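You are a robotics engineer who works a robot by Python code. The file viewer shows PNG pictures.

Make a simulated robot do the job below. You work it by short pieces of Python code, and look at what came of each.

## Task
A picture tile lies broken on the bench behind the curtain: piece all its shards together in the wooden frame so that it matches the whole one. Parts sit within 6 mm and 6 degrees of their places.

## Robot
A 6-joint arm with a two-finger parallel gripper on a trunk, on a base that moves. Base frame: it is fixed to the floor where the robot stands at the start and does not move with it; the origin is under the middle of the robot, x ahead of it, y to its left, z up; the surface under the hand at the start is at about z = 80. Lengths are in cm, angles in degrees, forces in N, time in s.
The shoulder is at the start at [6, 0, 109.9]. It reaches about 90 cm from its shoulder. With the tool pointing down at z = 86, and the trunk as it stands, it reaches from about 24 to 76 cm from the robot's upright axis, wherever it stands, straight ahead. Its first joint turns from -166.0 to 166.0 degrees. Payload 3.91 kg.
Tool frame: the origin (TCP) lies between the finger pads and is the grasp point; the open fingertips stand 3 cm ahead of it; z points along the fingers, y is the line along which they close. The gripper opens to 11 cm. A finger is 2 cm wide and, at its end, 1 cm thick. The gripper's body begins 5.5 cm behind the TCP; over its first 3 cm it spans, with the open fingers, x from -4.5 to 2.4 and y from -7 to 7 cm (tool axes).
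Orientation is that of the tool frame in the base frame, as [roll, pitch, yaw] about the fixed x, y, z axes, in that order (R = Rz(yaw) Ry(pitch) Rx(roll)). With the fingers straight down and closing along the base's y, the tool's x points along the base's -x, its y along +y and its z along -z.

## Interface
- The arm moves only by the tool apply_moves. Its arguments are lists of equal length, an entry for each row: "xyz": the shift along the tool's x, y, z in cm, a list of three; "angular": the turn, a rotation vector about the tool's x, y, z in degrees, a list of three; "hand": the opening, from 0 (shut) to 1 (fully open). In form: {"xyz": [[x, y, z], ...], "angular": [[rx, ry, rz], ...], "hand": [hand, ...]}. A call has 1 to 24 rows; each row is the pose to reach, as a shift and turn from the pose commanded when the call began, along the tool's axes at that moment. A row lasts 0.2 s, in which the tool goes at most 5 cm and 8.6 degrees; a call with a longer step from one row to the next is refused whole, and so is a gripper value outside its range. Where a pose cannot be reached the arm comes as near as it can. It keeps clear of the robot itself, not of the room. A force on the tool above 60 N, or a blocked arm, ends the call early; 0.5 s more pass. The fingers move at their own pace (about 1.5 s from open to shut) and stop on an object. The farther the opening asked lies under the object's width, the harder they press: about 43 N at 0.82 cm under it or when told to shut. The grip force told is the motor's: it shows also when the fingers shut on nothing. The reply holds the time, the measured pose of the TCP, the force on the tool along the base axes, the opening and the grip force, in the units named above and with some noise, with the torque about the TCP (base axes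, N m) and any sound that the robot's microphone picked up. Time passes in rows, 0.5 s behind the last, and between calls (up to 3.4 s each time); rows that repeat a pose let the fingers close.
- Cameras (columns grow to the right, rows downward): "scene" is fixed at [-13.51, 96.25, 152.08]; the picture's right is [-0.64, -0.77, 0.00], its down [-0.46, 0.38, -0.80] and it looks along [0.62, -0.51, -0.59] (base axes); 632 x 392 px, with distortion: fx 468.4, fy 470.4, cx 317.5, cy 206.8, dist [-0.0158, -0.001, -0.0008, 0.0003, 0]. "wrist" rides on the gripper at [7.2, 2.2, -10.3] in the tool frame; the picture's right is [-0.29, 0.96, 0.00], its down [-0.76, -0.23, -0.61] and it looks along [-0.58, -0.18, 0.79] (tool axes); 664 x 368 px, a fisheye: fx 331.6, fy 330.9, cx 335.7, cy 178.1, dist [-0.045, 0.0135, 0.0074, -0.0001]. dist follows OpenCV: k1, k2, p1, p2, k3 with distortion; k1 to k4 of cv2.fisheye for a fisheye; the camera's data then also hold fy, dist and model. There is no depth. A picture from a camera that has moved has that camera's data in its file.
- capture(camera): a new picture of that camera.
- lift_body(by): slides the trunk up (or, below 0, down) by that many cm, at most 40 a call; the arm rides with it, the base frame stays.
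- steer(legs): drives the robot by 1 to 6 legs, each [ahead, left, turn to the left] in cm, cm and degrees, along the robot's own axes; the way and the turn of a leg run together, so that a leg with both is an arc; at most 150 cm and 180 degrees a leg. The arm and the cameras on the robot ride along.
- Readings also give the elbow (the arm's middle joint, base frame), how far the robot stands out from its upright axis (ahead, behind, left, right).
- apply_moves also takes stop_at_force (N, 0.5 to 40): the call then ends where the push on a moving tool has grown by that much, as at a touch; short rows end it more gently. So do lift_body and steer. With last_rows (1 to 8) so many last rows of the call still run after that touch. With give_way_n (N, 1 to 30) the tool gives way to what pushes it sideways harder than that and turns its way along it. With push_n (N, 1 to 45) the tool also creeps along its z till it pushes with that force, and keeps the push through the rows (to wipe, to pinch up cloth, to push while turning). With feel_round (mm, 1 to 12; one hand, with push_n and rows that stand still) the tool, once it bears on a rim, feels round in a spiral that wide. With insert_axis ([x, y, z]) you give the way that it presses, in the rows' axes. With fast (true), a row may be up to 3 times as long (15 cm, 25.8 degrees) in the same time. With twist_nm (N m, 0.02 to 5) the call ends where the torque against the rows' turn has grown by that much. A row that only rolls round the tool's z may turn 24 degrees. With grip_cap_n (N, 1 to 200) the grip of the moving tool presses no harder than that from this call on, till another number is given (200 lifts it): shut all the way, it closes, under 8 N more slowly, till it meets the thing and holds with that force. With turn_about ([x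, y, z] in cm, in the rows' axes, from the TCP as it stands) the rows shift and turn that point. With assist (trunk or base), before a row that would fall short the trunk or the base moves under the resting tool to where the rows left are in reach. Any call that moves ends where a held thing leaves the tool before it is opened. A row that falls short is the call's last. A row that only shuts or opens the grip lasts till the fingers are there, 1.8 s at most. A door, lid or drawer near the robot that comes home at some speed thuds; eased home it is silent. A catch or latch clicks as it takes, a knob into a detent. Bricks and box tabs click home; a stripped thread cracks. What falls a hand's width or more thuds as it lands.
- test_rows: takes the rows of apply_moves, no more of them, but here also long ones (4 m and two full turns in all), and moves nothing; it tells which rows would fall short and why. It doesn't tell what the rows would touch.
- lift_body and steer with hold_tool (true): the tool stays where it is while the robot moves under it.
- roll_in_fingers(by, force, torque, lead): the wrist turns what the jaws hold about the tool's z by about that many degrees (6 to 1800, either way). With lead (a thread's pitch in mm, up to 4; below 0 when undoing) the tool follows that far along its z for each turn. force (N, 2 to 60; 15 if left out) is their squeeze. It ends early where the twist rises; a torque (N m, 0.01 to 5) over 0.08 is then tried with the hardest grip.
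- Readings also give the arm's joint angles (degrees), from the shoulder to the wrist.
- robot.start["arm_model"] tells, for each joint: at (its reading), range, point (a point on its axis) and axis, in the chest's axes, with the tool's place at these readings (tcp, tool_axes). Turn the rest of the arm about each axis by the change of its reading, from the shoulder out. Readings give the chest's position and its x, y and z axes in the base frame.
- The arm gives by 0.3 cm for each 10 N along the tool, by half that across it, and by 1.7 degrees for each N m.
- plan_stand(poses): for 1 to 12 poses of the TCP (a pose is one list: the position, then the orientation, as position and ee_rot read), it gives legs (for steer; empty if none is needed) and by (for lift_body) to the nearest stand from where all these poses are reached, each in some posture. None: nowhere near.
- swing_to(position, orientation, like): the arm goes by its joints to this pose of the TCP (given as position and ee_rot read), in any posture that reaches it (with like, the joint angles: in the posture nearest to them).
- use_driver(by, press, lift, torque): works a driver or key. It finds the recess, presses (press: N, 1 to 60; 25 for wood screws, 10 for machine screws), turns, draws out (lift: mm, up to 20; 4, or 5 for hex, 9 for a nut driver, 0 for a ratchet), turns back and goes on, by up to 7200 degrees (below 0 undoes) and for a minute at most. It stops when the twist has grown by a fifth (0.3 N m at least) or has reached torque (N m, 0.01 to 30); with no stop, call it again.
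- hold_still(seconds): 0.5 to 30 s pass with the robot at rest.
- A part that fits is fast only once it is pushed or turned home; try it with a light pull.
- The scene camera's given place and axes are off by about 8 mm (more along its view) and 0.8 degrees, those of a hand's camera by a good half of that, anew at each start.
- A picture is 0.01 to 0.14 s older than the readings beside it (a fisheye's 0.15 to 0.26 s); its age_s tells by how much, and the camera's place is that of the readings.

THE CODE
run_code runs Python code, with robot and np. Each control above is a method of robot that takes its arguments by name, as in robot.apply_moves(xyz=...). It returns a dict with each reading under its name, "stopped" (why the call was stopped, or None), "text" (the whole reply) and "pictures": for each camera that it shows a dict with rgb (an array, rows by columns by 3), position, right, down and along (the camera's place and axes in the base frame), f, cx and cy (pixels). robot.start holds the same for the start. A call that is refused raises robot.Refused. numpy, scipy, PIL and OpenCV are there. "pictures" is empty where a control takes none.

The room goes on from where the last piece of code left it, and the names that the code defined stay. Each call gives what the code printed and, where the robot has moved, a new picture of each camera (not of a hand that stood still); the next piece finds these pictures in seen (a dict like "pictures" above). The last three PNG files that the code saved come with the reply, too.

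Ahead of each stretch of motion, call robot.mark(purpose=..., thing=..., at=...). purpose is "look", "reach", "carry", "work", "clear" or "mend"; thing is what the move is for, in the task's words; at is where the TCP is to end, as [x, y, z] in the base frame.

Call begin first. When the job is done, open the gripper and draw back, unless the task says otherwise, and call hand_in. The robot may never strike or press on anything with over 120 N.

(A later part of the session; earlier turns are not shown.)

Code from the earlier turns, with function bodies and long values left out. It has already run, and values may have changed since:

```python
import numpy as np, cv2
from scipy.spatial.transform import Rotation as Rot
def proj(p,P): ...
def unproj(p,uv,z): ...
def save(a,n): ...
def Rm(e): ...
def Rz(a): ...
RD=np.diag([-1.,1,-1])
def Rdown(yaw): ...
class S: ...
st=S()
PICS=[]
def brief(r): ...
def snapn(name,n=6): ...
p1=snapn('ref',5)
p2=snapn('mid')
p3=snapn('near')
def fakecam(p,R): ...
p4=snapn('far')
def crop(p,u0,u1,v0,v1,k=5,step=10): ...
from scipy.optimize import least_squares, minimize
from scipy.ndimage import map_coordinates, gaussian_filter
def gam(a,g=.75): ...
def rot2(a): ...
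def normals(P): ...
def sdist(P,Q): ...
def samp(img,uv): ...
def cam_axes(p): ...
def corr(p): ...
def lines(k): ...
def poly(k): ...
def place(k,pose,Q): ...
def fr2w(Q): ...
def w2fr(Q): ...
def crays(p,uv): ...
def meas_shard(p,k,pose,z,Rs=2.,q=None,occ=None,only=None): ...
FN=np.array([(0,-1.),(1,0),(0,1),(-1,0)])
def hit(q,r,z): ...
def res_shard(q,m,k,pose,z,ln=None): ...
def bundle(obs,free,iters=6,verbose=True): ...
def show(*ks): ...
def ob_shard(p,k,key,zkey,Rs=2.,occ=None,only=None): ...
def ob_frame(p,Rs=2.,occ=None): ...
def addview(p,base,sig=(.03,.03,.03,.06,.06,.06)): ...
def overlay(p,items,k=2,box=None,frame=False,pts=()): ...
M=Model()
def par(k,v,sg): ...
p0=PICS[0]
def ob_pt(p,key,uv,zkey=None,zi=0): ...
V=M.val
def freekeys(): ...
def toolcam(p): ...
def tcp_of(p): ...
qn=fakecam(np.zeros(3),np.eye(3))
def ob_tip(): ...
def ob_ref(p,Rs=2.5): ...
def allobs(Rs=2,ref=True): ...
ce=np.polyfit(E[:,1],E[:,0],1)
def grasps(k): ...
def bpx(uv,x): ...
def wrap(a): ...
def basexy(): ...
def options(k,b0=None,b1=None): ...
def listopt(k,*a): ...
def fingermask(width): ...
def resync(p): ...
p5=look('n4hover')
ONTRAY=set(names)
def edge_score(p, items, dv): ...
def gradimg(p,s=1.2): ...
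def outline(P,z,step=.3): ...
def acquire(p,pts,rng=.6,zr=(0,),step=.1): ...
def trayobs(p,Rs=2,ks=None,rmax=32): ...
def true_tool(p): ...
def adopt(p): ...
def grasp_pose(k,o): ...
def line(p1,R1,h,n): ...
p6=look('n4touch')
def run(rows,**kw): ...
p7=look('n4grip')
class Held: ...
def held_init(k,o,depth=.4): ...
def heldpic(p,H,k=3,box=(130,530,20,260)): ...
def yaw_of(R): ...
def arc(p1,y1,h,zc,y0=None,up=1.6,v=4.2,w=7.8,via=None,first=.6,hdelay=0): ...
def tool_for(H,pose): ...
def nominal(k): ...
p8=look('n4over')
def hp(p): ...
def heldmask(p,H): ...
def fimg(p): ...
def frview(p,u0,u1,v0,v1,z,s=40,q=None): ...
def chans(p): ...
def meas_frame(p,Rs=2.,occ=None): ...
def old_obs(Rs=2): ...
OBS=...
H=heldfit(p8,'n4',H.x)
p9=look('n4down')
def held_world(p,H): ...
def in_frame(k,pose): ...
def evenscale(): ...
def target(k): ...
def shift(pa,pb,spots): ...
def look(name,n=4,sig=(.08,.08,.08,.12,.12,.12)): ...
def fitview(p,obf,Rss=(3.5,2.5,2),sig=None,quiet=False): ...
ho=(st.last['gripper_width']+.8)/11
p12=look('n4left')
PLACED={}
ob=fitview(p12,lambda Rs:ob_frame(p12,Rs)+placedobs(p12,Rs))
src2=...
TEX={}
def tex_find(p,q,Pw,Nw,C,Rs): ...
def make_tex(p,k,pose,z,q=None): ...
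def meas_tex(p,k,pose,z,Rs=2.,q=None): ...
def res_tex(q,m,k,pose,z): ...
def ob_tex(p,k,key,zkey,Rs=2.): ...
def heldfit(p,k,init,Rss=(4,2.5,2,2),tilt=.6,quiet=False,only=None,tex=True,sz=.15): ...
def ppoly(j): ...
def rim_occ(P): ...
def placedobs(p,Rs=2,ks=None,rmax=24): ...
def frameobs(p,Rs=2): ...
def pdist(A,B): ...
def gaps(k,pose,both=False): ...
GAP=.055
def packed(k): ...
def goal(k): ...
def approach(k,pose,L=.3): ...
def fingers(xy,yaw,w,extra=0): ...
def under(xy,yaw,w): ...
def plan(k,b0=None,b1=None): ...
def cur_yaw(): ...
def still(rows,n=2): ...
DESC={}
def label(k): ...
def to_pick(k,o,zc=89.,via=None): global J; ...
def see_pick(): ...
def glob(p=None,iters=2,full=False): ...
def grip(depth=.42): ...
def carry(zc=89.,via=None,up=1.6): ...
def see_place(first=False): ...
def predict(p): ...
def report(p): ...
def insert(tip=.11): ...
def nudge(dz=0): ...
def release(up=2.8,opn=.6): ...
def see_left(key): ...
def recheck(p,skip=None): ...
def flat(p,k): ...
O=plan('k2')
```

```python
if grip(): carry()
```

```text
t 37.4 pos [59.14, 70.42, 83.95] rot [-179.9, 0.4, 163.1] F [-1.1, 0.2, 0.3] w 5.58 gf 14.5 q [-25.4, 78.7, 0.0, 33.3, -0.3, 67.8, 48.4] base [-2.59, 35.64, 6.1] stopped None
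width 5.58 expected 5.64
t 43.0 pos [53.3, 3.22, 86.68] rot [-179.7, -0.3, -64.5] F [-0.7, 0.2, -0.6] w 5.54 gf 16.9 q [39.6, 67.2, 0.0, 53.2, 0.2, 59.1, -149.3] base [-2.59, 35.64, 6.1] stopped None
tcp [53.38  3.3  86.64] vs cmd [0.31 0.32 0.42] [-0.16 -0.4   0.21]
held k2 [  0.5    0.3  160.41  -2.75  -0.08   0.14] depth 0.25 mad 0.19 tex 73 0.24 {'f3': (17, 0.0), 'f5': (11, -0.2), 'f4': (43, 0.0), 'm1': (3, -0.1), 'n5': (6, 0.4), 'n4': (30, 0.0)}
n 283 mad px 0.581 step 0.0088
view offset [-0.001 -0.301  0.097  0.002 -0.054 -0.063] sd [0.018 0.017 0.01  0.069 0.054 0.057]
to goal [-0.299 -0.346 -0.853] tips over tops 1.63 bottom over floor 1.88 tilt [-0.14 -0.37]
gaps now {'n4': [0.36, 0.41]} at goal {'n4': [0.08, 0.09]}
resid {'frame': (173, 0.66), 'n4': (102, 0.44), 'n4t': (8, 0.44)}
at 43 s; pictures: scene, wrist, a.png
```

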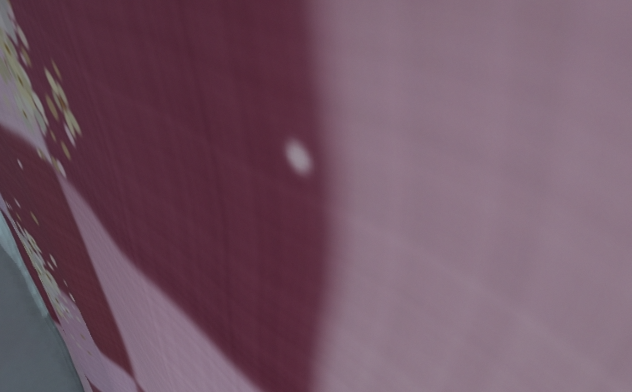

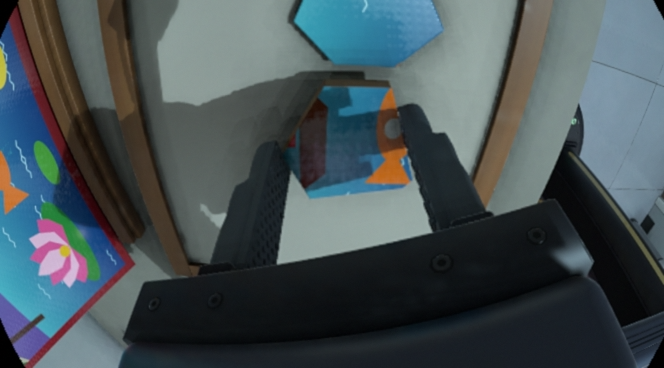

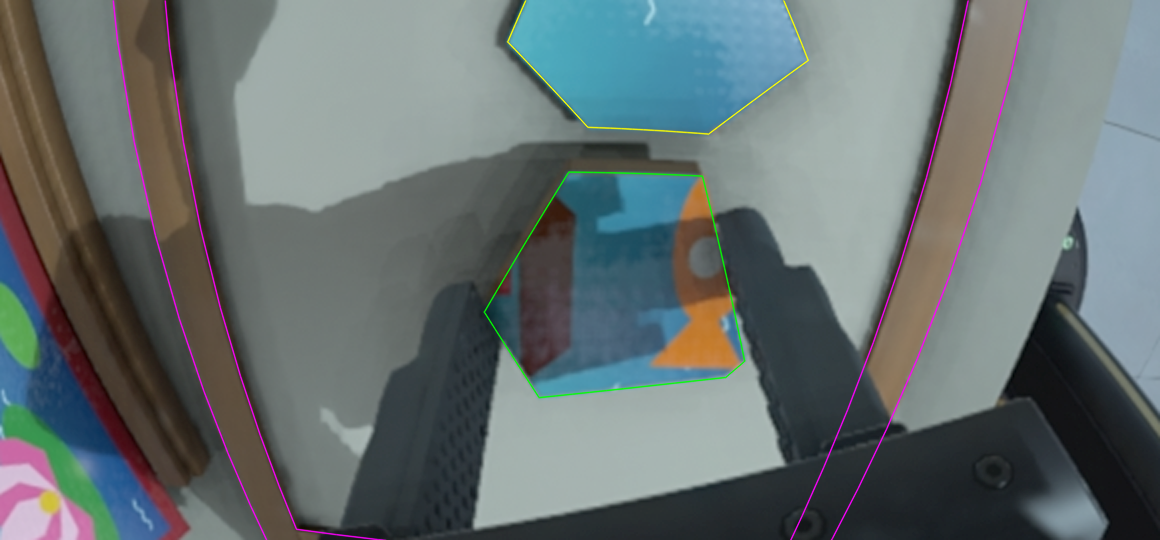

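```python
p=J.p
for it in range(2):
    glob(full=True,iters=3);OBS[p['name']]=J.ob=frameobs(p,2.5)
glob(full=True,iters=3)
def model(): show('cdt','cdr','tip','ks','zt','zs','fz','fsize','frame','gap');print(evenscale())
model()
def frameres():
    for v in OBS.values():
      for x in v:
        if 'frame' in x['keys']:
            r=x['fn'](corr(x['p']));e=x['m']['e'];print(x['p']['name'],V[('view',x['p']['name'])].round(2),{int(j):(int((e==j).sum()),round(float(np.median(r[e==j])),2),round(float(np.std(r[e==j])),2)) for j in np.unique(e)})
frameres()
J.H=heldfit(p,'k2',J.H.x);report(p)
save(overlay(p,[],2,frame=True,pts=[o['m']['uv'] for o in J.ob]),'b.png')
```

```text
n 5044 mad px 0.117 step 0.0259
n 5047 mad px 0.116 step 0.0097
n 5047 mad px 0.115 step 0.0055
cdt [-0.354 -0.439 -0.169] +- [0.026 0.037 0.053]
cdr [-0.177  0.304  0.006] +- [0.035 0.038 0.027]
tip [-0.015  0.058 -0.008] +- [0.024 0.023 0.047]
ks [1.004] +- [0.005]
zt [81.169] +- [0.076]
zs [81.934] +- [0.075]
fz [81.2   81.669] +- [2.    0.075]
fsize [30.084 20.104  1.731] +- [0.049 0.039 0.011]
frame [55.099  1.545  5.115] +- [0.075 0.072 0.09 ]
gap [0.056 0.048] +- [0.015 0.051]
(array([0.99553179, 0.99585143]), np.float64(0.08542987326796307), np.float64(0.09171968991300175))
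start [-0.02  0.   -0.01  0.01  0.   -0.02] {0: (22, 0.13, 0.09), 5: (30, -0.03, 0.23), 6: (12, -0.13, 0.22), 7: (22, 0.1, 0.15)}
mid [-0.08  0.01 -0.07  0.06 -0.   -0.06] {0: (34, -0.07, 0.12), 3: (19, -0.04, 0.19), 5: (26, -0.03, 0.12), 6: (20, 0.01, 0.19)}
near [-0.12 -0.19  0.06  0.03  0.04 -0.13] {3: (20, 0.08, 0.06), 6: (7, -0.05, 0.09)}
n4over#9 [-0.07  0.02  0.12 -0.01  0.05 -0.05] {2: (25, -0.56, 0.33), 4: (41, -0.01, 0.1), 5: (38, 0.01, 0.15), 6: (22, 0.16, 0.08)}
n4left#14 [ 0.03  0.16 -0.23 -0.04 -0.   -0.02] {2: (24, -0.65, 0.29), 4: (43, 0.02, 0.06), 5: (34, -0.0, 0.17), 6: (22, 0.17, 0.06)}
k2over#16 [ 0.01 -0.23  0.09 -0.03  0.1  -0.05] {0: (33, 0.12, 0.09), 2: (53, 0.11, 0.27), 4: (36, -0.1, 0.08), 6: (52, -0.06, 0.17)}
held k2 [  0.46   0.3  160.27  -2.66  -0.11   0.17] depth 0.34 mad 0.18 tex 73 0.25 {'f3': (16, -0.0), 'f5': (12, -0.1), 'f4': (43, 0.0), 'm1': (3, 0.2), 'n5': (6, 0.5), 'n4': (31, -0.0)}
to goal [-0.371 -0.347 -0.764] tips over tops 1.63 bottom over floor 1.97 tilt [-0.17 -0.22]
gaps now {'n4': [0.34, 0.38]} at goal {'n4': [0.06, 0.06]}
resid {'frame': (174, 0.2), 'n4': (102, 0.19), 'n4t': (10, 0.55)}
at 43 s; pictures: a.png, b.png
```

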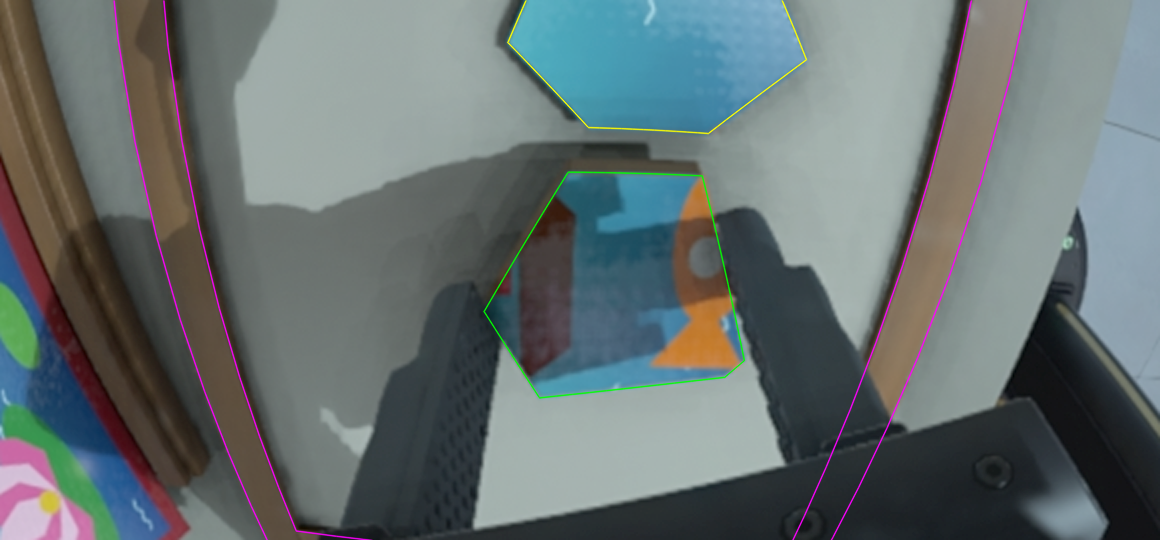

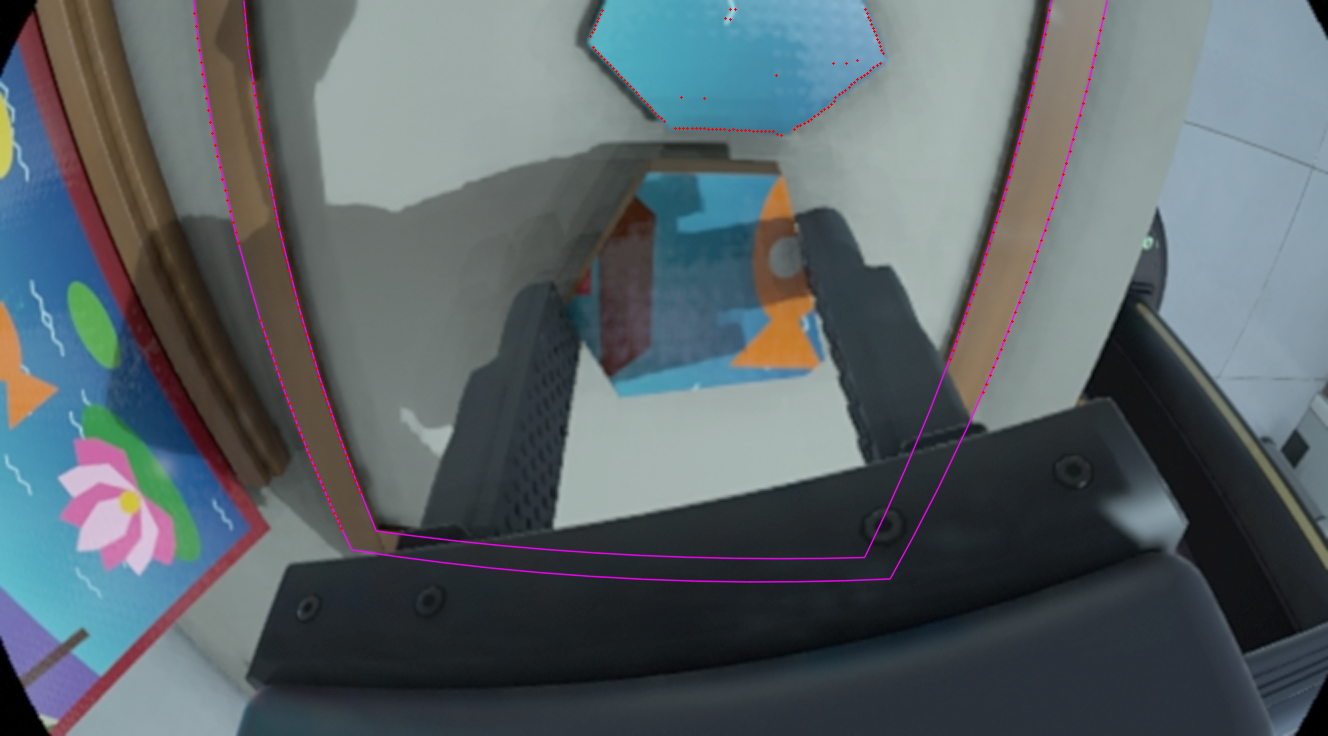

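```python
def tipz(q):
    qc=corr(qn);R=cam_axes(q)@cam_axes(qc).T;return (q['position']-R@qc['position'])[2]-3-V['tip'][2]
print('depth at the touch',V['zt'][0]-tipz(corr(p6)))
OBS['touch']=[dict(p=p6,keys=['zt','tip'],sig=.2,fn=lambda q:np.array([(V['zt'][0]-tipz(q)-.74)*.2/.025]))]
glob(full=True,iters=4);model();print('depth at the touch',V['zt'][0]-tipz(corr(p6)))
J.H=heldfit(J.p,'k2',J.H.x);report(J.p);adopt(J.p)
GAP=.07
insert()
```

```text
depth at the touch 0.8647381947148602
n 5048 mad px 0.115 step 0.0079
cdt [-0.343 -0.478 -0.094] +- [0.025 0.035 0.044]
cdr [-0.203  0.292 -0.004] +- [0.034 0.038 0.027]
tip [-0.013  0.039 -0.02 ] +- [0.026 0.021 0.047]
ks [1.004] +- [0.005]
zt [81.077] +- [0.068]
zs [81.851] +- [0.069]
fz [81.2   81.593] +- [2.    0.071]
fsize [30.077 20.111  1.732] +- [0.049 0.039 0.011]
frame [55.123  1.556  5.112] +- [0.075 0.071 0.09 ]
gap [0.055 0.046] +- [0.015 0.051]
(array([0.99512554, 0.99589633]), np.float64(0.08148207728480812), np.float64(0.09045422753624319))
depth at the touch 0.7620794659553951
held k2 [  0.48   0.3  160.27  -2.74  -0.1    0.22] depth 0.26 mad 0.17 tex 73 0.24 {'f3': (16, -0.0), 'f5': (12, -0.1), 'f4': (43, 0.0), 'm1': (3, 0.2), 'n5': (6, 0.4), 'n4': (31, -0.0)}
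to goal [-0.371 -0.345 -0.773] tips over tops 1.73 bottom over floor 1.99 tilt [-0.19 -0.22]
gaps now {'n4': [0.33, 0.37]} at goal {'n4': [0.06, 0.06]}
resid {'frame': (174, 0.21), 'n4': (102, 0.19), 'n4t': (10, 0.54)}
approach [-0.03  0.3 ] clear 0.37 under [[], []] z 84.77 84.67
t 45.5 pos [53.1, 2.76, 84.72] rot [-179.9, 0.2, -65.5] F [0.0, 0.5, -0.4] w 5.54 gf 17.4 q [40.2, 69.2, 0.0, 52.5, 0.2, 58.3, -148.9] base [-2.59, 35.64, 6.1] stopped None
tcp [53.17  2.75 84.7 ] vs cmd [0.07 0.08 0.03] [ 0.16 -0.06 -0.32]
held k2 [  0.47   0.3  160.27  -2.73  -0.21   0.1 ] depth 0.27 mad 0.17 tex 73 0.20 {'f3': (10, -0.1), 'f5': (10, -0.1), 'f4': (43, 0.0), 'm1': (2, 0.1), 'n5': (6, 0.4)}
n 276 mad px 0.254 step 0.0002
view offset [-0.122  0.144  0.195 -0.022  0.184 -0.005] sd [0.012 0.013 0.007 0.055 0.039 0.05 ]
to goal [ 0.025 -0.098  0.185] tips over tops -0.09 bottom over floor 0.18 tilt [0.12 0.16]
gaps now {'n4': [0.17, 0.17]} at goal {'n4': [0.07, 0.07]}
resid {'frame': (172, 0.29), 'n4': (96, 0.16), 'n4t': (8, 0.87)}
at 46 s; pictures: scene, wrist, a.png
```

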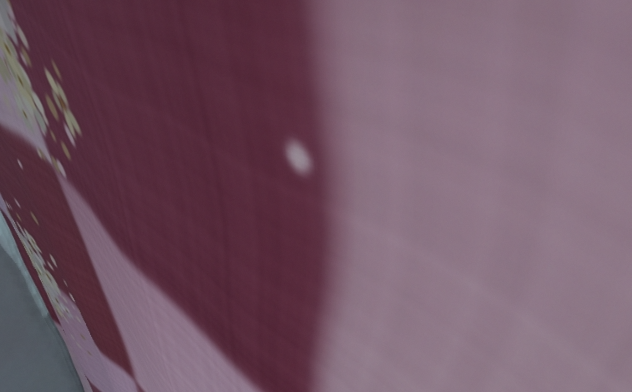

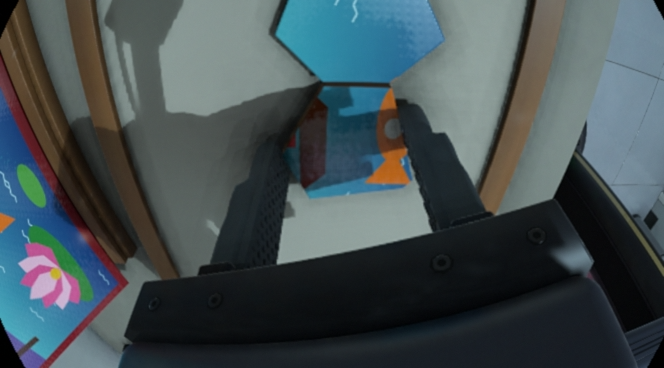

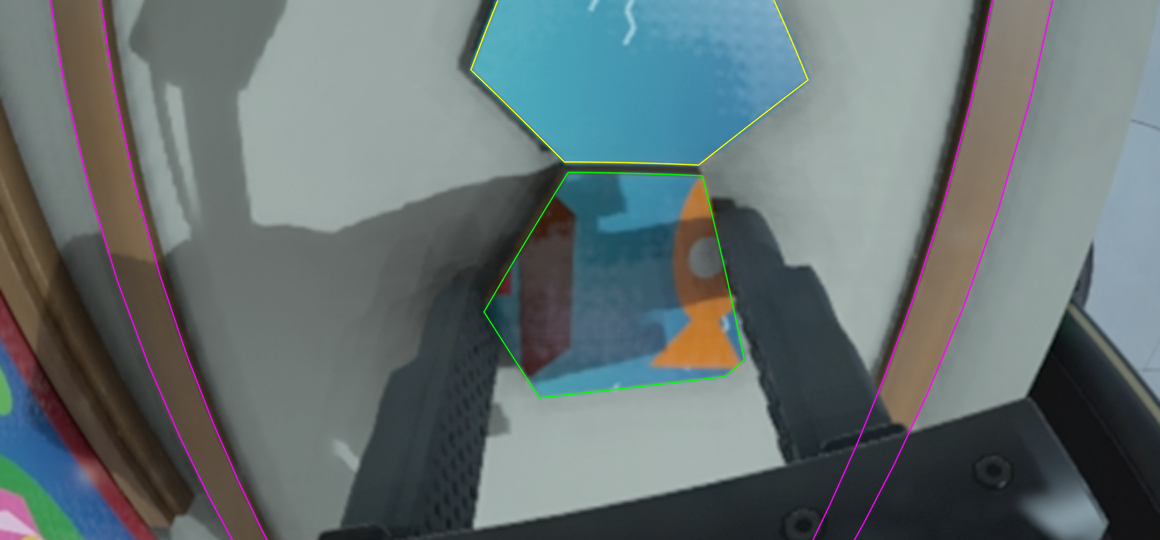

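```python
def finish(dz=None,up=2.8,opn=.6,tip=.09,f=1.0):
    k=J.k;g=goal(k);pose,z=held_world(J.p,J.H);e=g-pose;e[2]=wrap(e[2]);e*=f;zs=V['zs'][0]
    if abs(e[2])<.15: e[2]=0
    xy=pose[:2]+e[:2]+rot2(e[2])@(st.p[:2]-pose[:2]);R=Rz(e[2])@st.R;us=set(sum(under(xy,yaw_of(R),J.o['w']),[]))
    if dz is None:
        dz=-(z-zs-.04)
        if 'rim' in us: dz=max(dz,V['fz'][1]+3+.1-st.p[2])
        if us-{'rim'}: dz=max(dz,zs+3+tip-st.p[2])
    print('last step',e.round(3),'dz %.2f'%dz,us)
    P1=np.r_[xy,st.p[2]+max(dz,0)];P2=np.r_[xy,st.p[2]+dz];rows=[]
    if np.hypot(*e[:2])>.02 or e[2]: rows+=[(P1,R,0)]
    else: P2[:2]=st.p[:2];e[:]=0
    if dz<-.03 or rows: rows+=[(P2,R,0),(P2,R,0)];run(rows,stop_at_force=8)
    pose=pose+e;ho=(st.last['gripper_width']+opn)/11
    robot.mark(purpose='clear',thing=label(k),at=[*st.p[:2].round(1).tolist(),round(float(st.p[2]+up),1)])
    r=run(still([(st.p,st.R,ho)]+[(st.p+[0,0,up*f],st.R,ho) for f in(.15,.5,.85,1)]))
    pose[2]=V['frame'][2]-90+wrap(pose[2]-V['frame'][2]+90);key=('pl',k,0);par(key,pose,np.array([1,1,10.]));J.rel=pose.copy();see_left(key)
    adopt(J.pl)
finish()
```

```text
last step [ 0.025 -0.098  0.185] dz -0.14 set()
t 46.4 pos [53.02, 2.57, 84.87] rot [-179.8, 0.2, -65.5] F [0.9, 0.8, 1.5] w 5.54 gf 16.5 q [40.3, 69.4, 0.0, 52.2, 0.4, 58.4, -149.1] base [-2.59, 35.64, 6.1] stopped None
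t 48.0 pos [52.98, 2.58, 87.33] rot [-179.8, 0.3, -64.9] F [-0.1, -0.2, -0.2] w 6.16 gf 0.0 q [40.3, 66.7, 0.0, 52.7, 0.3, 60.7, -149.6] base [-2.59, 35.64, 6.1] stopped None
tcp [53.04  2.64 87.38] vs cmd [-0.06 -0.02 -0.04] [ 0.2  -0.22  0.22]
shifted n4 [-0.038 -0.022 -0.508]
drop moved it [-0.053 -0.039 -0.042] gaps {'n4': [0.06, 0.1]} off place [-0.04 -0.04 -0.04]
flat? k2 height 0.14 lean [ 0.2 -0.1] n 184 mad 0.21
at 48 s; pictures: scene, wrist, a.png, b.png
```

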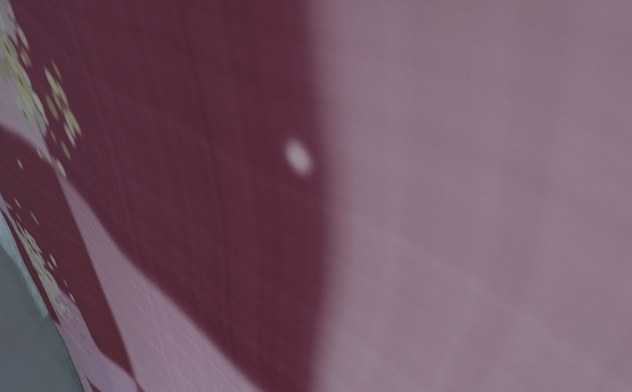

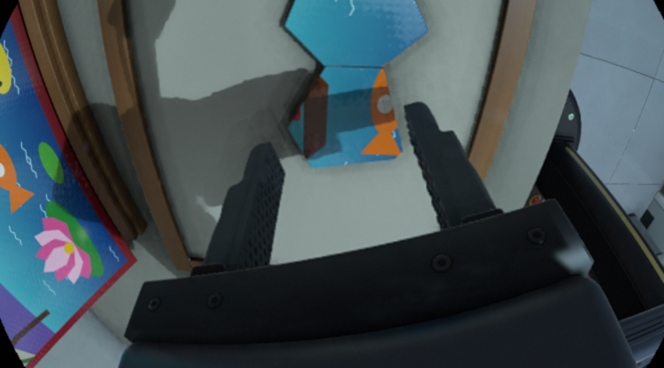

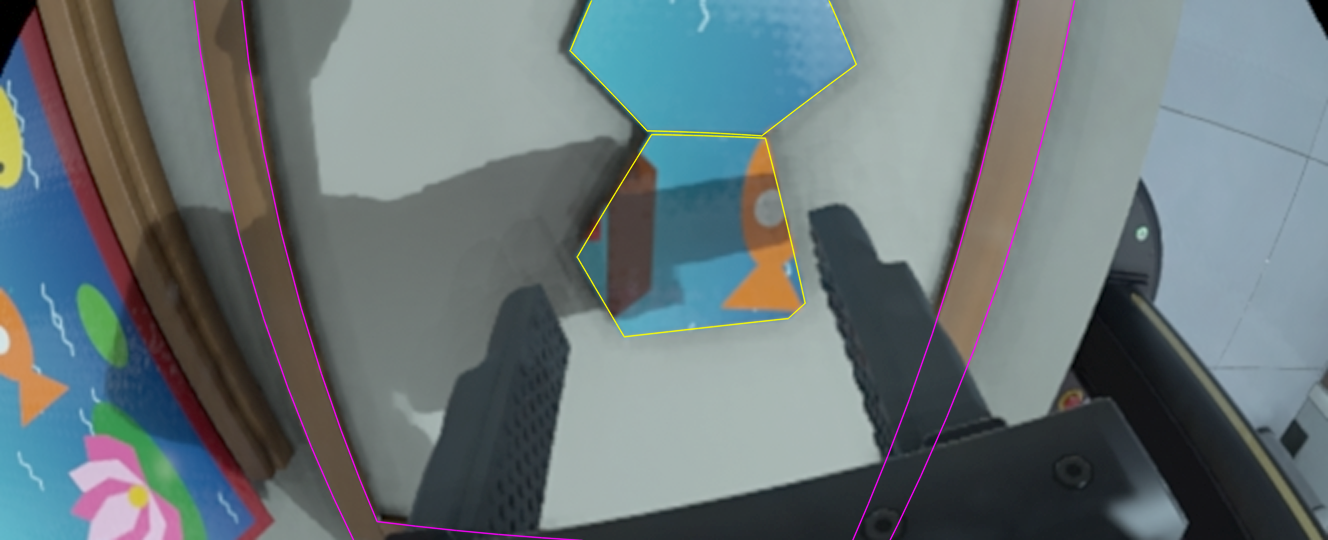

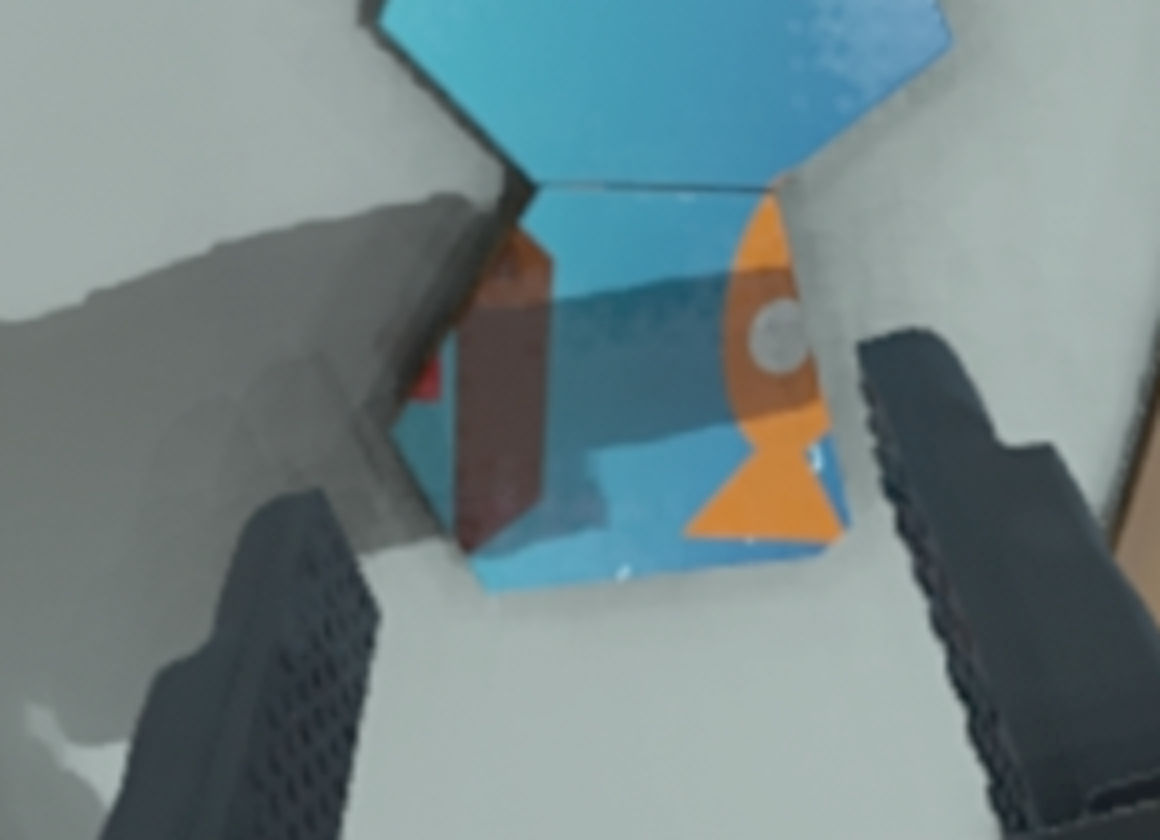

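```python
glob(full=True,iters=4);model();frameres();flat(J.pl,'k2');flat(J.pl,'n4');print(gaps('k2',V[PLACED['k2']]))
pp=[p for p in PICS if p['name'].startswith('k2over')]
a=gam(crop(pp[-1],480,560,40,130,8));b=gam(crop(pp[-1],70,150,60,150,8))
save(np.hstack([a,b]),'a.png')
# profile across the joint
def prof(p,A,B,z,n=25,R=.4):
    q=corr(p);t=(B-A)/np.linalg.norm(B-A);nn=np.array([t[1],-t[0]]);s=np.linspace(-R,R,33);u=np.linspace(.15,.85,n)
    Pw=A+u[:,None,None]*(B-A)+s[None,:,None]*nn;uv=proj(q,np.dstack([Pw,np.full(Pw.shape[:2],z)]))
    return s,np.stack([map_coordinates(p['rgb'][...,c].astype(float),[uv[...,1],uv[...,0]],order=3) for c in range(3)],-1).mean(0)
P=ppoly('k2');i=M.lab['k2'].index('n4')
for lab_,pic in(('n4',J.pl),('f4',J.pl),('n5',J.pl)):
    i=M.lab['k2'].index(lab_);s,v=prof(pic,P[i],P[(i+1)%len(P)],V['zs'][0]);print(lab_);print(v.T.round().astype(int))
P=place('k2',V[('tray','k2')],poly('k2'));i=M.lab['k2'].index('f4');s,v=prof(J.ph,P[i],P[(i+1)%len(P)],V['zt'][0]);print(v.T.round().astype(int))
```

```text
n 5464 mad px 0.122 step 0.003
cdt [-0.347 -0.48  -0.099] +- [0.024 0.035 0.043]
cdr [-0.199  0.3   -0.005] +- [0.033 0.038 0.027]
tip [-0.008  0.039 -0.023] +- [0.026 0.02  0.047]
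ks [1.007] +- [0.005]
zt [81.074] +- [0.067]
zs [81.883] +- [0.067]
fz [81.2   81.596] +- [2.    0.071]
fsize [30.076 20.099  1.725] +- [0.047 0.037 0.01 ]
frame [55.109  1.567  5.136] +- [0.061 0.063 0.087]
gap [0.064 0.049] +- [0.012 0.05 ]
(array([0.99181538, 0.99183931]), np.float64(0.07908915927590644), np.float64(0.08780266805604861))
start [-0.02  0.02 -0.03  0.02  0.02 -0.01] {0: (22, 0.17, 0.1), 5: (30, 0.01, 0.23), 6: (12, -0.16, 0.22), 7: (22, 0.08, 0.15)}
mid [-0.07  0.   -0.07  0.08  0.01 -0.06] {0: (34, -0.07, 0.11), 3: (19, -0.03, 0.2), 5: (26, -0.03, 0.13), 6: (20, 0.02, 0.17)}
near [-0.12 -0.18  0.06  0.04  0.05 -0.14] {3: (20, 0.09, 0.06), 6: (7, 0.01, 0.08)}
n4over#9 [-0.07  0.01  0.1  -0.01  0.06 -0.05] {2: (25, -0.59, 0.34), 4: (41, -0.01, 0.09), 5: (38, 0.01, 0.15), 6: (22, 0.18, 0.08)}
n4left#14 [ 0.05  0.15 -0.24 -0.02  0.05 -0.02] {2: (24, -0.63, 0.31), 4: (43, 0.01, 0.06), 5: (34, -0.01, 0.17), 6: (22, 0.21, 0.06)}
k2over#16 [ 0.01 -0.22  0.08 -0.04  0.09 -0.04] {0: (33, 0.09, 0.09), 2: (53, 0.08, 0.27), 4: (36, -0.07, 0.09), 6: (52, -0.02, 0.17)}
k2left#18 [-0.05 -0.06  0.02 -0.01  0.02 -0.03] {0: (27, 0.12, 0.1), 2: (47, 0.03, 0.3), 4: (33, -0.09, 0.11), 6: (51, -0.0, 0.16)}
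flat? k2 height 0.05 lean [-0.2 -0.2] n 191 mad 0.13
flat? n4 height -0.01 lean [-1.5  4. ] n 78 mad 0.10
{'n4': array([0.04120903, 0.07810187])}
n4
[[ 43  43  43  43  43  43  43  43  44  44  46  48  50  53  55  53  47  42  39  41  45  48  50  50  49  48  47  46  46  46  46  46  46]
 [123 123 124 124 124 124 124 124 124 124 125 126 126 126 123 116 106  97  94  98 106 115 121 124 125 126 126 125 125 126 126 126 126]
 [155 155 155 155 155 155 155 155 155 156 156 156 156 155 151 142 131 121 118 122 132 142 150 154 156 157 157 157 157 157 157 157 157]]
f4
[[ 67  64  62  61  60  60  60  60  60  61  63  65  69  75  81  89  96 103 109 114 118 121 123 124 125 126 126 127 127 127 128 128 128]
 [128 128 128 129 129 129 129 129 129 128 128 128 128 129 130 132 134 136 137 138 139 139 140 140 140 141 141 141 142 142 143 143 143]
 [158 160 161 162 163 164 164 164 163 162 161 159 157 155 153 151 149 147 145 143 141 140 139 138 138 138 138 138 139 139 139 140 140]]
n5
[[127 124 122 121 120 118 116 113 110 107 106 104 102 101 101 101 102 103 103 103 102 102 101 101 101 101 101 102 103 104 104 106 107]
 [ 92  93  94  96  98  99  98  97  95  93  92  90  90  90  92  95 100 105 108 111 112 114 114 115 115 115 115 116 116 117 118 119 120]
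 [ 64  67  71  75  79  81  83  82  81  80  79  79  79  80  83  87  94 100 104 108 110 111 112 112 112 112 112 113 113 114 115 116 117]]
[[ 37  35  34  33  33  33  33  34  35  36  38  40  41  41  41  39  37  34  32  30  30  30  31  32  33  34  34  35  35  35  35  35  36]
 [ 77  78  78  78  78  79  80  81  82  83  84  84  83  81  77  72  66  59  52  47  44  41  41  41  41  41  41  42  42  42  43  43  43]
 [ 96  97  98  99 100 101 102 103 104 105 105 105 103 100  95  88  80  71  63  56  51  48  46  46  46  46  46  46  46  47  47  47  47]]
at 48 s; pictures: a.png
```

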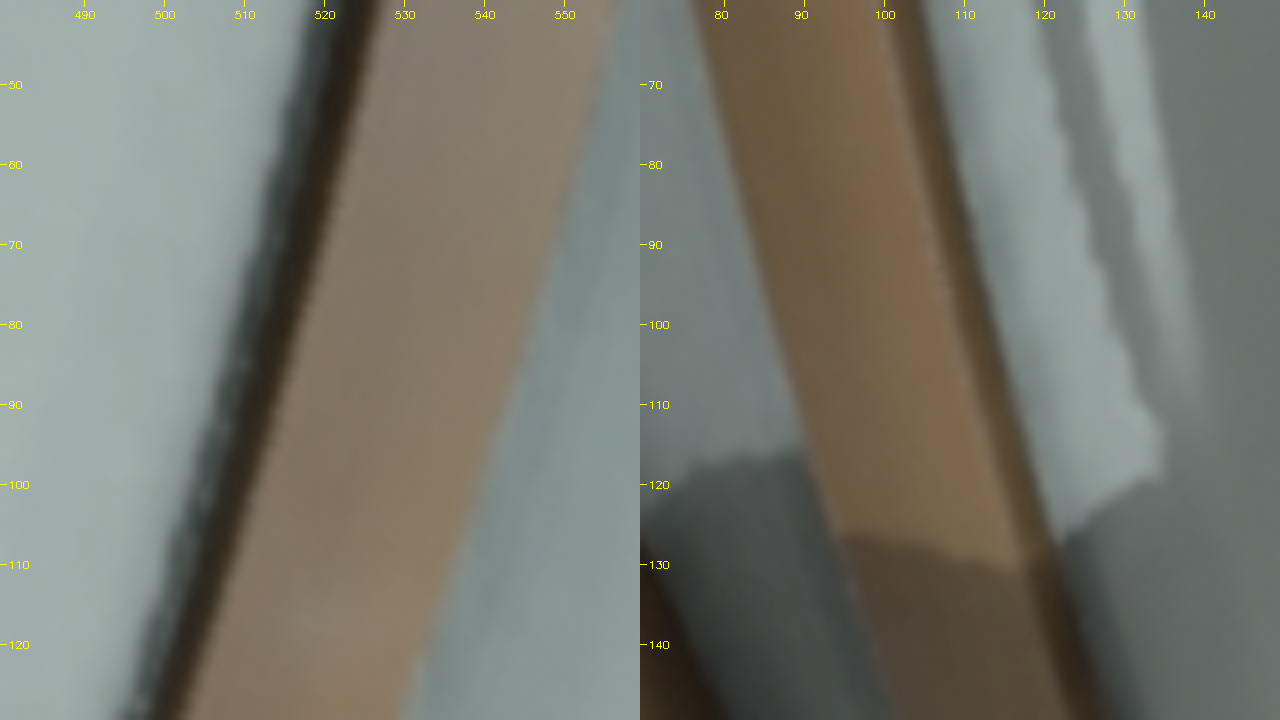

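```python
def drive(leg):
    P0,R0=st.p.copy(),st.R.copy();c0=np.array(st.last['chest position']);h0=st.last['robot x, y, heading'][2];b0=np.array(st.last['robot x, y, heading'][:2])
    r=robot.steer(legs=[leg]);st.last=r;brief(r);print(r['chest position'],r['stands out'])
    b1=np.array(r['robot x, y, heading'][:2]);dh=r['robot x, y, heading'][2]-h0
    st.p=np.r_[b1+rot2(dh)@(P0[:2]-b0),P0[2]];st.R=Rz(dh)@R0
    old=V[('base',st.base)].copy();st.base+=1;M.bxy[st.base]=b1;par(('base',st.base),old,np.array([.3,.3,.05,.05,.05,.2]))
    c=np.array(r['chest position'][:2]);print('standoff',round(float((np.polyval(ce,c[1])-c[0])*np.cos(np.arctan(ce[0]))),1))
robot.mark(purpose='reach',thing=label('f3'),at=[*V[('tray','f3')][:2].round(1).tolist(),83.7])
drive([4.0,5.3,0])
O=plan('f3')
```

```text
t 49.3 pos [56.4, 8.41, 87.51] rot [-179.8, 0.3, -64.9] F [0.4, 0.6, -0.9] w 6.16 gf 0.0 q [40.3, 66.7, 0.0, 52.7, 0.3, 60.7, -149.5] base [0.84, 41.31, 6.0] stopped None
[0.76, 41.56, 109.89] [58.0, 29.6, 29.6, 49.0]
standoff 31.9
0 n3 cost 0.00 w 5.5 off 0.0 al 0 yaw -9 -> -76 q6 26 -> 40 r 73.8 69.5 turn 124+67 clear 0.9 [[], ['n4', 'k2']]
1 n3 cost 0.00 w 5.5 off 0.0 al 0 yaw 171 -> 104 q6 -154 -> -140 r 73.8 69.5 turn 56+67 clear 0.9 [['n4', 'k2'], []]
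2 f5 cost 0.29 w 5.5 off -0.0 al 2 yaw 68 -> 1 q6 -50 -> -37 r 73.9 69.7 turn 47+67 clear 2.4 [[], ['n4']]
3 f5 cost 0.29 w 5.5 off -0.0 al 2 yaw -112 -> -179 q6 130 -> 143 r 73.9 69.7 turn 227+67 clear 2.4 [['n4'], []]
4 m4 cost 0.31 w 5.5 off 0.0 al 2 yaw -111 -> -177 q6 129 -> 142 r 73.9 69.7 turn 226+67 clear 2.3 [[], []]
5 m4 cost 0.31 w 5.5 off 0.0 al 2 yaw 69 -> 3 q6 -51 -> -38 r 73.9 69.7 turn 46+67 clear 2.3 [[], []]
6 n4 cost 0.38 w 5.9 off -0.4 al 0 yaw -154 -> 139 q6 172 -> -175 r 73.6 69.5 turn 269+293 clear 1.1 [['n4'], []]
7 n4 cost 0.38 w 5.9 off -0.4 al 0 yaw 26 -> -41 q6 -8 -> 5 r 73.6 69.5 turn 89+67 clear 1.1 [[], ['n4']]
approach (array([0.28977775, 0.07764571]), np.float64(0.3153507913381475))
at 49 s; pictures: scene, wrist
```

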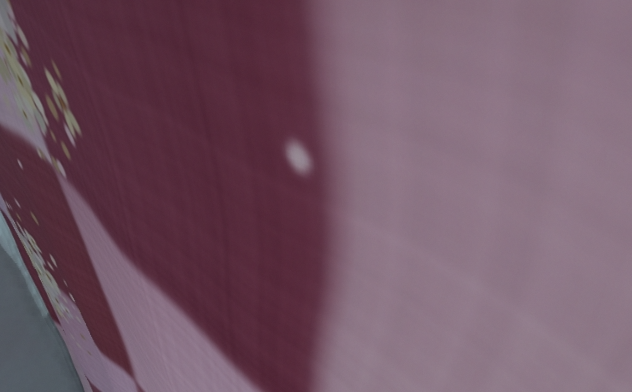

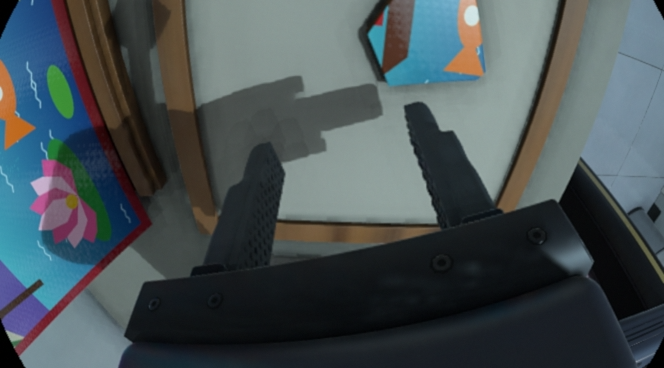

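```python
def see_frame(name):
    p=look(name)
    pts=np.concatenate([outline(ppoly(j),V['zs'][0]) for j in PLACED]+[outline(fr2w(np.array([[-1,-1],[1,-1],[1,1],[-1,1]])*(V['fsize'][:2]/2+e)),V['fz'][1]) for e in(0,V['fsize'][2])])
    acquire(p,pts,.6,(0,));OBS[p['name']]=fitview(p,lambda Rs:frameobs(p,Rs),sig=(.3,.3,.15,.12,.12,.25));return p
p=see_frame('stand2');glob(full=True,iters=3);OBS[p['name']]=frameobs(p,2);glob(full=True,iters=2);model();show(('base',2))
x=OBS[p['name']][0];r=x['fn'](corr(p));e=x['m']['e'];print({int(j):(int((e==j).sum()),round(float(np.median(r[e==j])),2)) for j in np.unique(e)})
def adopt(p,keep_tilt=False):
    P_,R_=true_tool(p);st.p=P_;st.R=R_
adopt(p)
to_pick('f3',O[5])
```

```text
tcp [56.4   8.4  87.46] vs cmd [-0.02  0.3   0.12] [ 0.06 -0.08  0.06]
n 362 mad px 0.244 step 0.0003
view offset [-0.064 -0.068  0.102 -0.018  0.094  0.017] sd [0.014 0.016 0.01  0.048 0.044 0.049]
n 5826 mad px 0.127 step 0.0029
n 5825 mad px 0.127 step 0.0015
cdt [-0.361 -0.481 -0.108] +- [0.025 0.035 0.042]
cdr [-0.187  0.308 -0.002] +- [0.032 0.037 0.026]
tip [-0.005  0.034 -0.026] +- [0.027 0.021 0.046]
ks [1.007] +- [0.005]
zt [81.072] +- [0.066]
zs [81.892] +- [0.064]
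fz [81.2   81.585] +- [2.    0.068]
fsize [30.077 20.107  1.725] +- [0.046 0.032 0.009]
frame [55.111  1.543  5.143] +- [0.058 0.06  0.082]
gap [0.06  0.057] +- [0.011 0.049]
(array([0.9931091 , 0.99387756]), np.float64(0.07818644395632365), np.float64(0.08926419704073947))
('base', 2) [-0.138 -0.185  0.01   0.007  0.092  0.067] +- [0.119 0.137 0.046 0.046 0.044 0.113]
{0: (41, 0.07), 2: (24, -0.1), 3: (27, -0.12), 4: (42, -0.11), 6: (37, 0.01), 7: (15, 0.14)}
t 54.2 pos [71.22, 64.44, 86.33] rot [-179.7, 0.0, -110.7] F [-0.8, 0.1, -0.2] w 6.69 gf 0.1 q [-13.1, 83.6, 0.0, 18.6, -0.2, 77.5, -50.2] base [0.84, 41.32, 6.0] stopped None
tcp [71.34 64.43 86.29] vs cmd [0.26 0.11 0.09] [-0.14 -0.33 -0.19]
n 462 mad px 0.21 step 0.0001
view offset [-0.281  0.315  0.018  0.069  0.021 -0.058] sd [0.017 0.012 0.011 0.045 0.045 0.029]
shard moved in model [ 0.023 -0.005 -0.124] edgels 86
to go [ 0.05 -0.32] 0.02 z 86.17
at 54 s; pictures: scene, wrist, a.png
```

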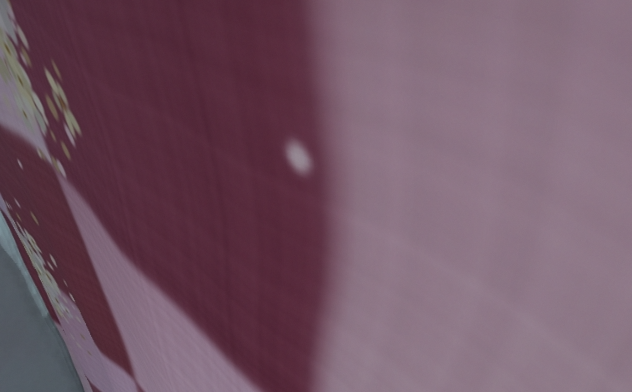

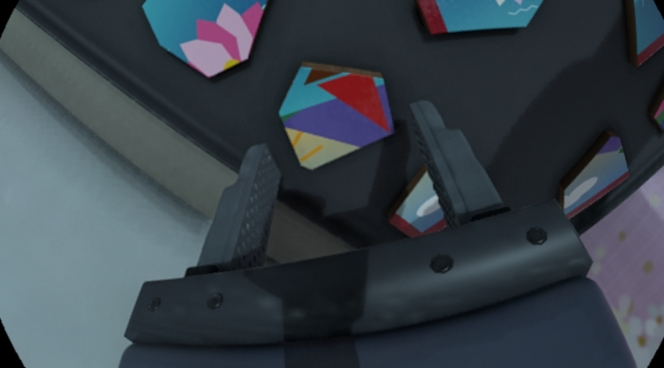

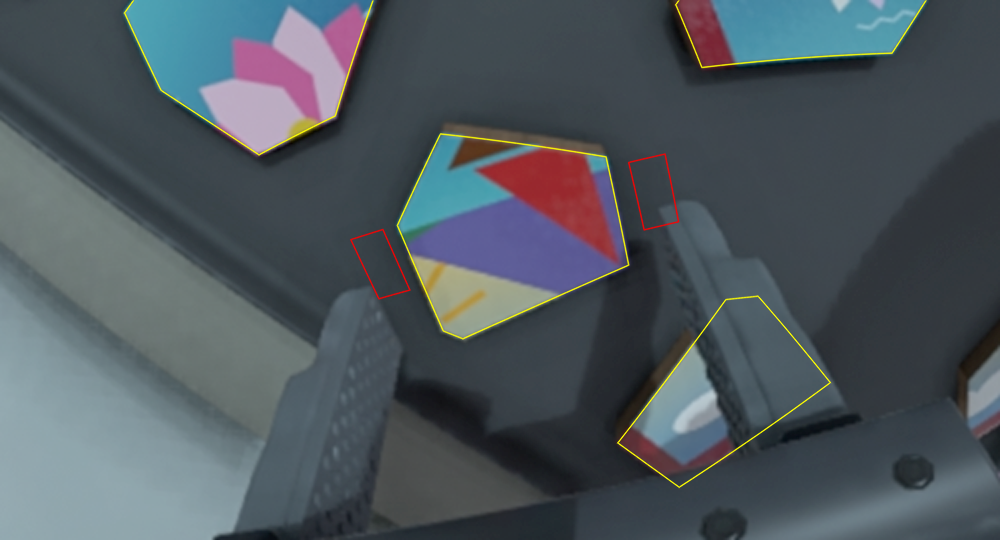

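```python
def grip(depth=.5):
    k=J.k;a,y=grasp_pose(k,J.o);R=Rdown(y);zg=V['zt'][0]-depth+3;J.depth=depth;z0=st.p[2]
    rows=[(np.r_[a,z],R,st.h) for z in(z0-.6,zg+.9,zg+.2,zg,zg)]+[(np.r_[a,zg],R,0)]
    r=run(rows,grip_cap_n=18)
    print('width',r['gripper_width'],'expected %.2f'%J.o['w'])
    if r['stopped'] is not None or abs(r['gripper_width']-J.o['w'])>.45: return False
    p=look(k+'grip');J.pg=p;J.H=heldfit(p,k,held_init(k,J.o,depth),Rss=(7,4,2.5,2),sz=.3);J.Hg=J.H
    return J.H.x[3]+3>.2
if grip(): carry()
```

```text
t 56.7 pos [71.46, 64.17, 83.77] rot [179.8, 0.1, -110.7] F [-0.3, -0.3, -0.6] w 5.46 gf 16.6 q [-12.6, 86.8, 0.0, 16.3, 0.2, 76.9, -50.8] base [0.84, 41.32, 6.0] stopped None
width 5.46 expected 5.53
tcp [71.49 64.19 83.77] vs cmd [ 0.38 -0.13  0.2 ] [ 0.2   0.12 -0.  ]
held f3 [  0.1   -0.15 -87.01  -2.56  -0.67  -0.54] depth 0.44 mad 0.20 tex 80 0.13 {'n3': (47, 0.0), 'k2': (42, -0.0), 'n4': (21, -0.1), 'm4': (8, 0.1), 'k5': (3, 0.3)}
t 61.8 pos [57.98, 0.68, 86.02] rot [179.8, -0.1, -177.7] F [0.3, 0.2, -0.2] w 5.46 gf 16.9 q [45.0, 78.0, 0.0, 30.7, 0.1, 71.4, -41.4] base [0.84, 41.32, 6.0] stopped None
tcp [57.98  0.75 86.  ] vs cmd [ 0.44 -0.27 -0.19] [0.19 0.12 0.15]
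held f3 [  0.09  -0.15 -86.95  -2.55  -0.83  -0.18] depth 0.45 mad 0.23 tex 83 0.10 {'n3': (41, 0.1), 'k2': (40, -0.1), 'n4': (21, -0.1), 'm4': (4, 0.4), 'k5': (1, 0.3)}
n 551 mad px 0.401 step 0.0023
view offset [ 0.06  -0.108  0.161 -0.007 -0.198 -0.161] sd [0.012 0.009 0.007 0.022 0.042 0.03 ]
to goal [-0.73  0.33 -0.1 ] tips over tops 1.20 bottom over floor 1.64 tilt [0.19 0.03]
gaps now {'k2': [0.88, 0.89], 'n4': [0.27, 0.32]} at goal {'k2': [0.08, 0.09], 'n4': [0.04, 0.08]}
resid {'frame': (259, 0.29), 'n4': (130, 0.53), 'n4t': (50, 0.67), 'k2': (77, 0.5), 'k2t': (35, 0.35)}
at 62 s; pictures: scene, wrist, a.png
```

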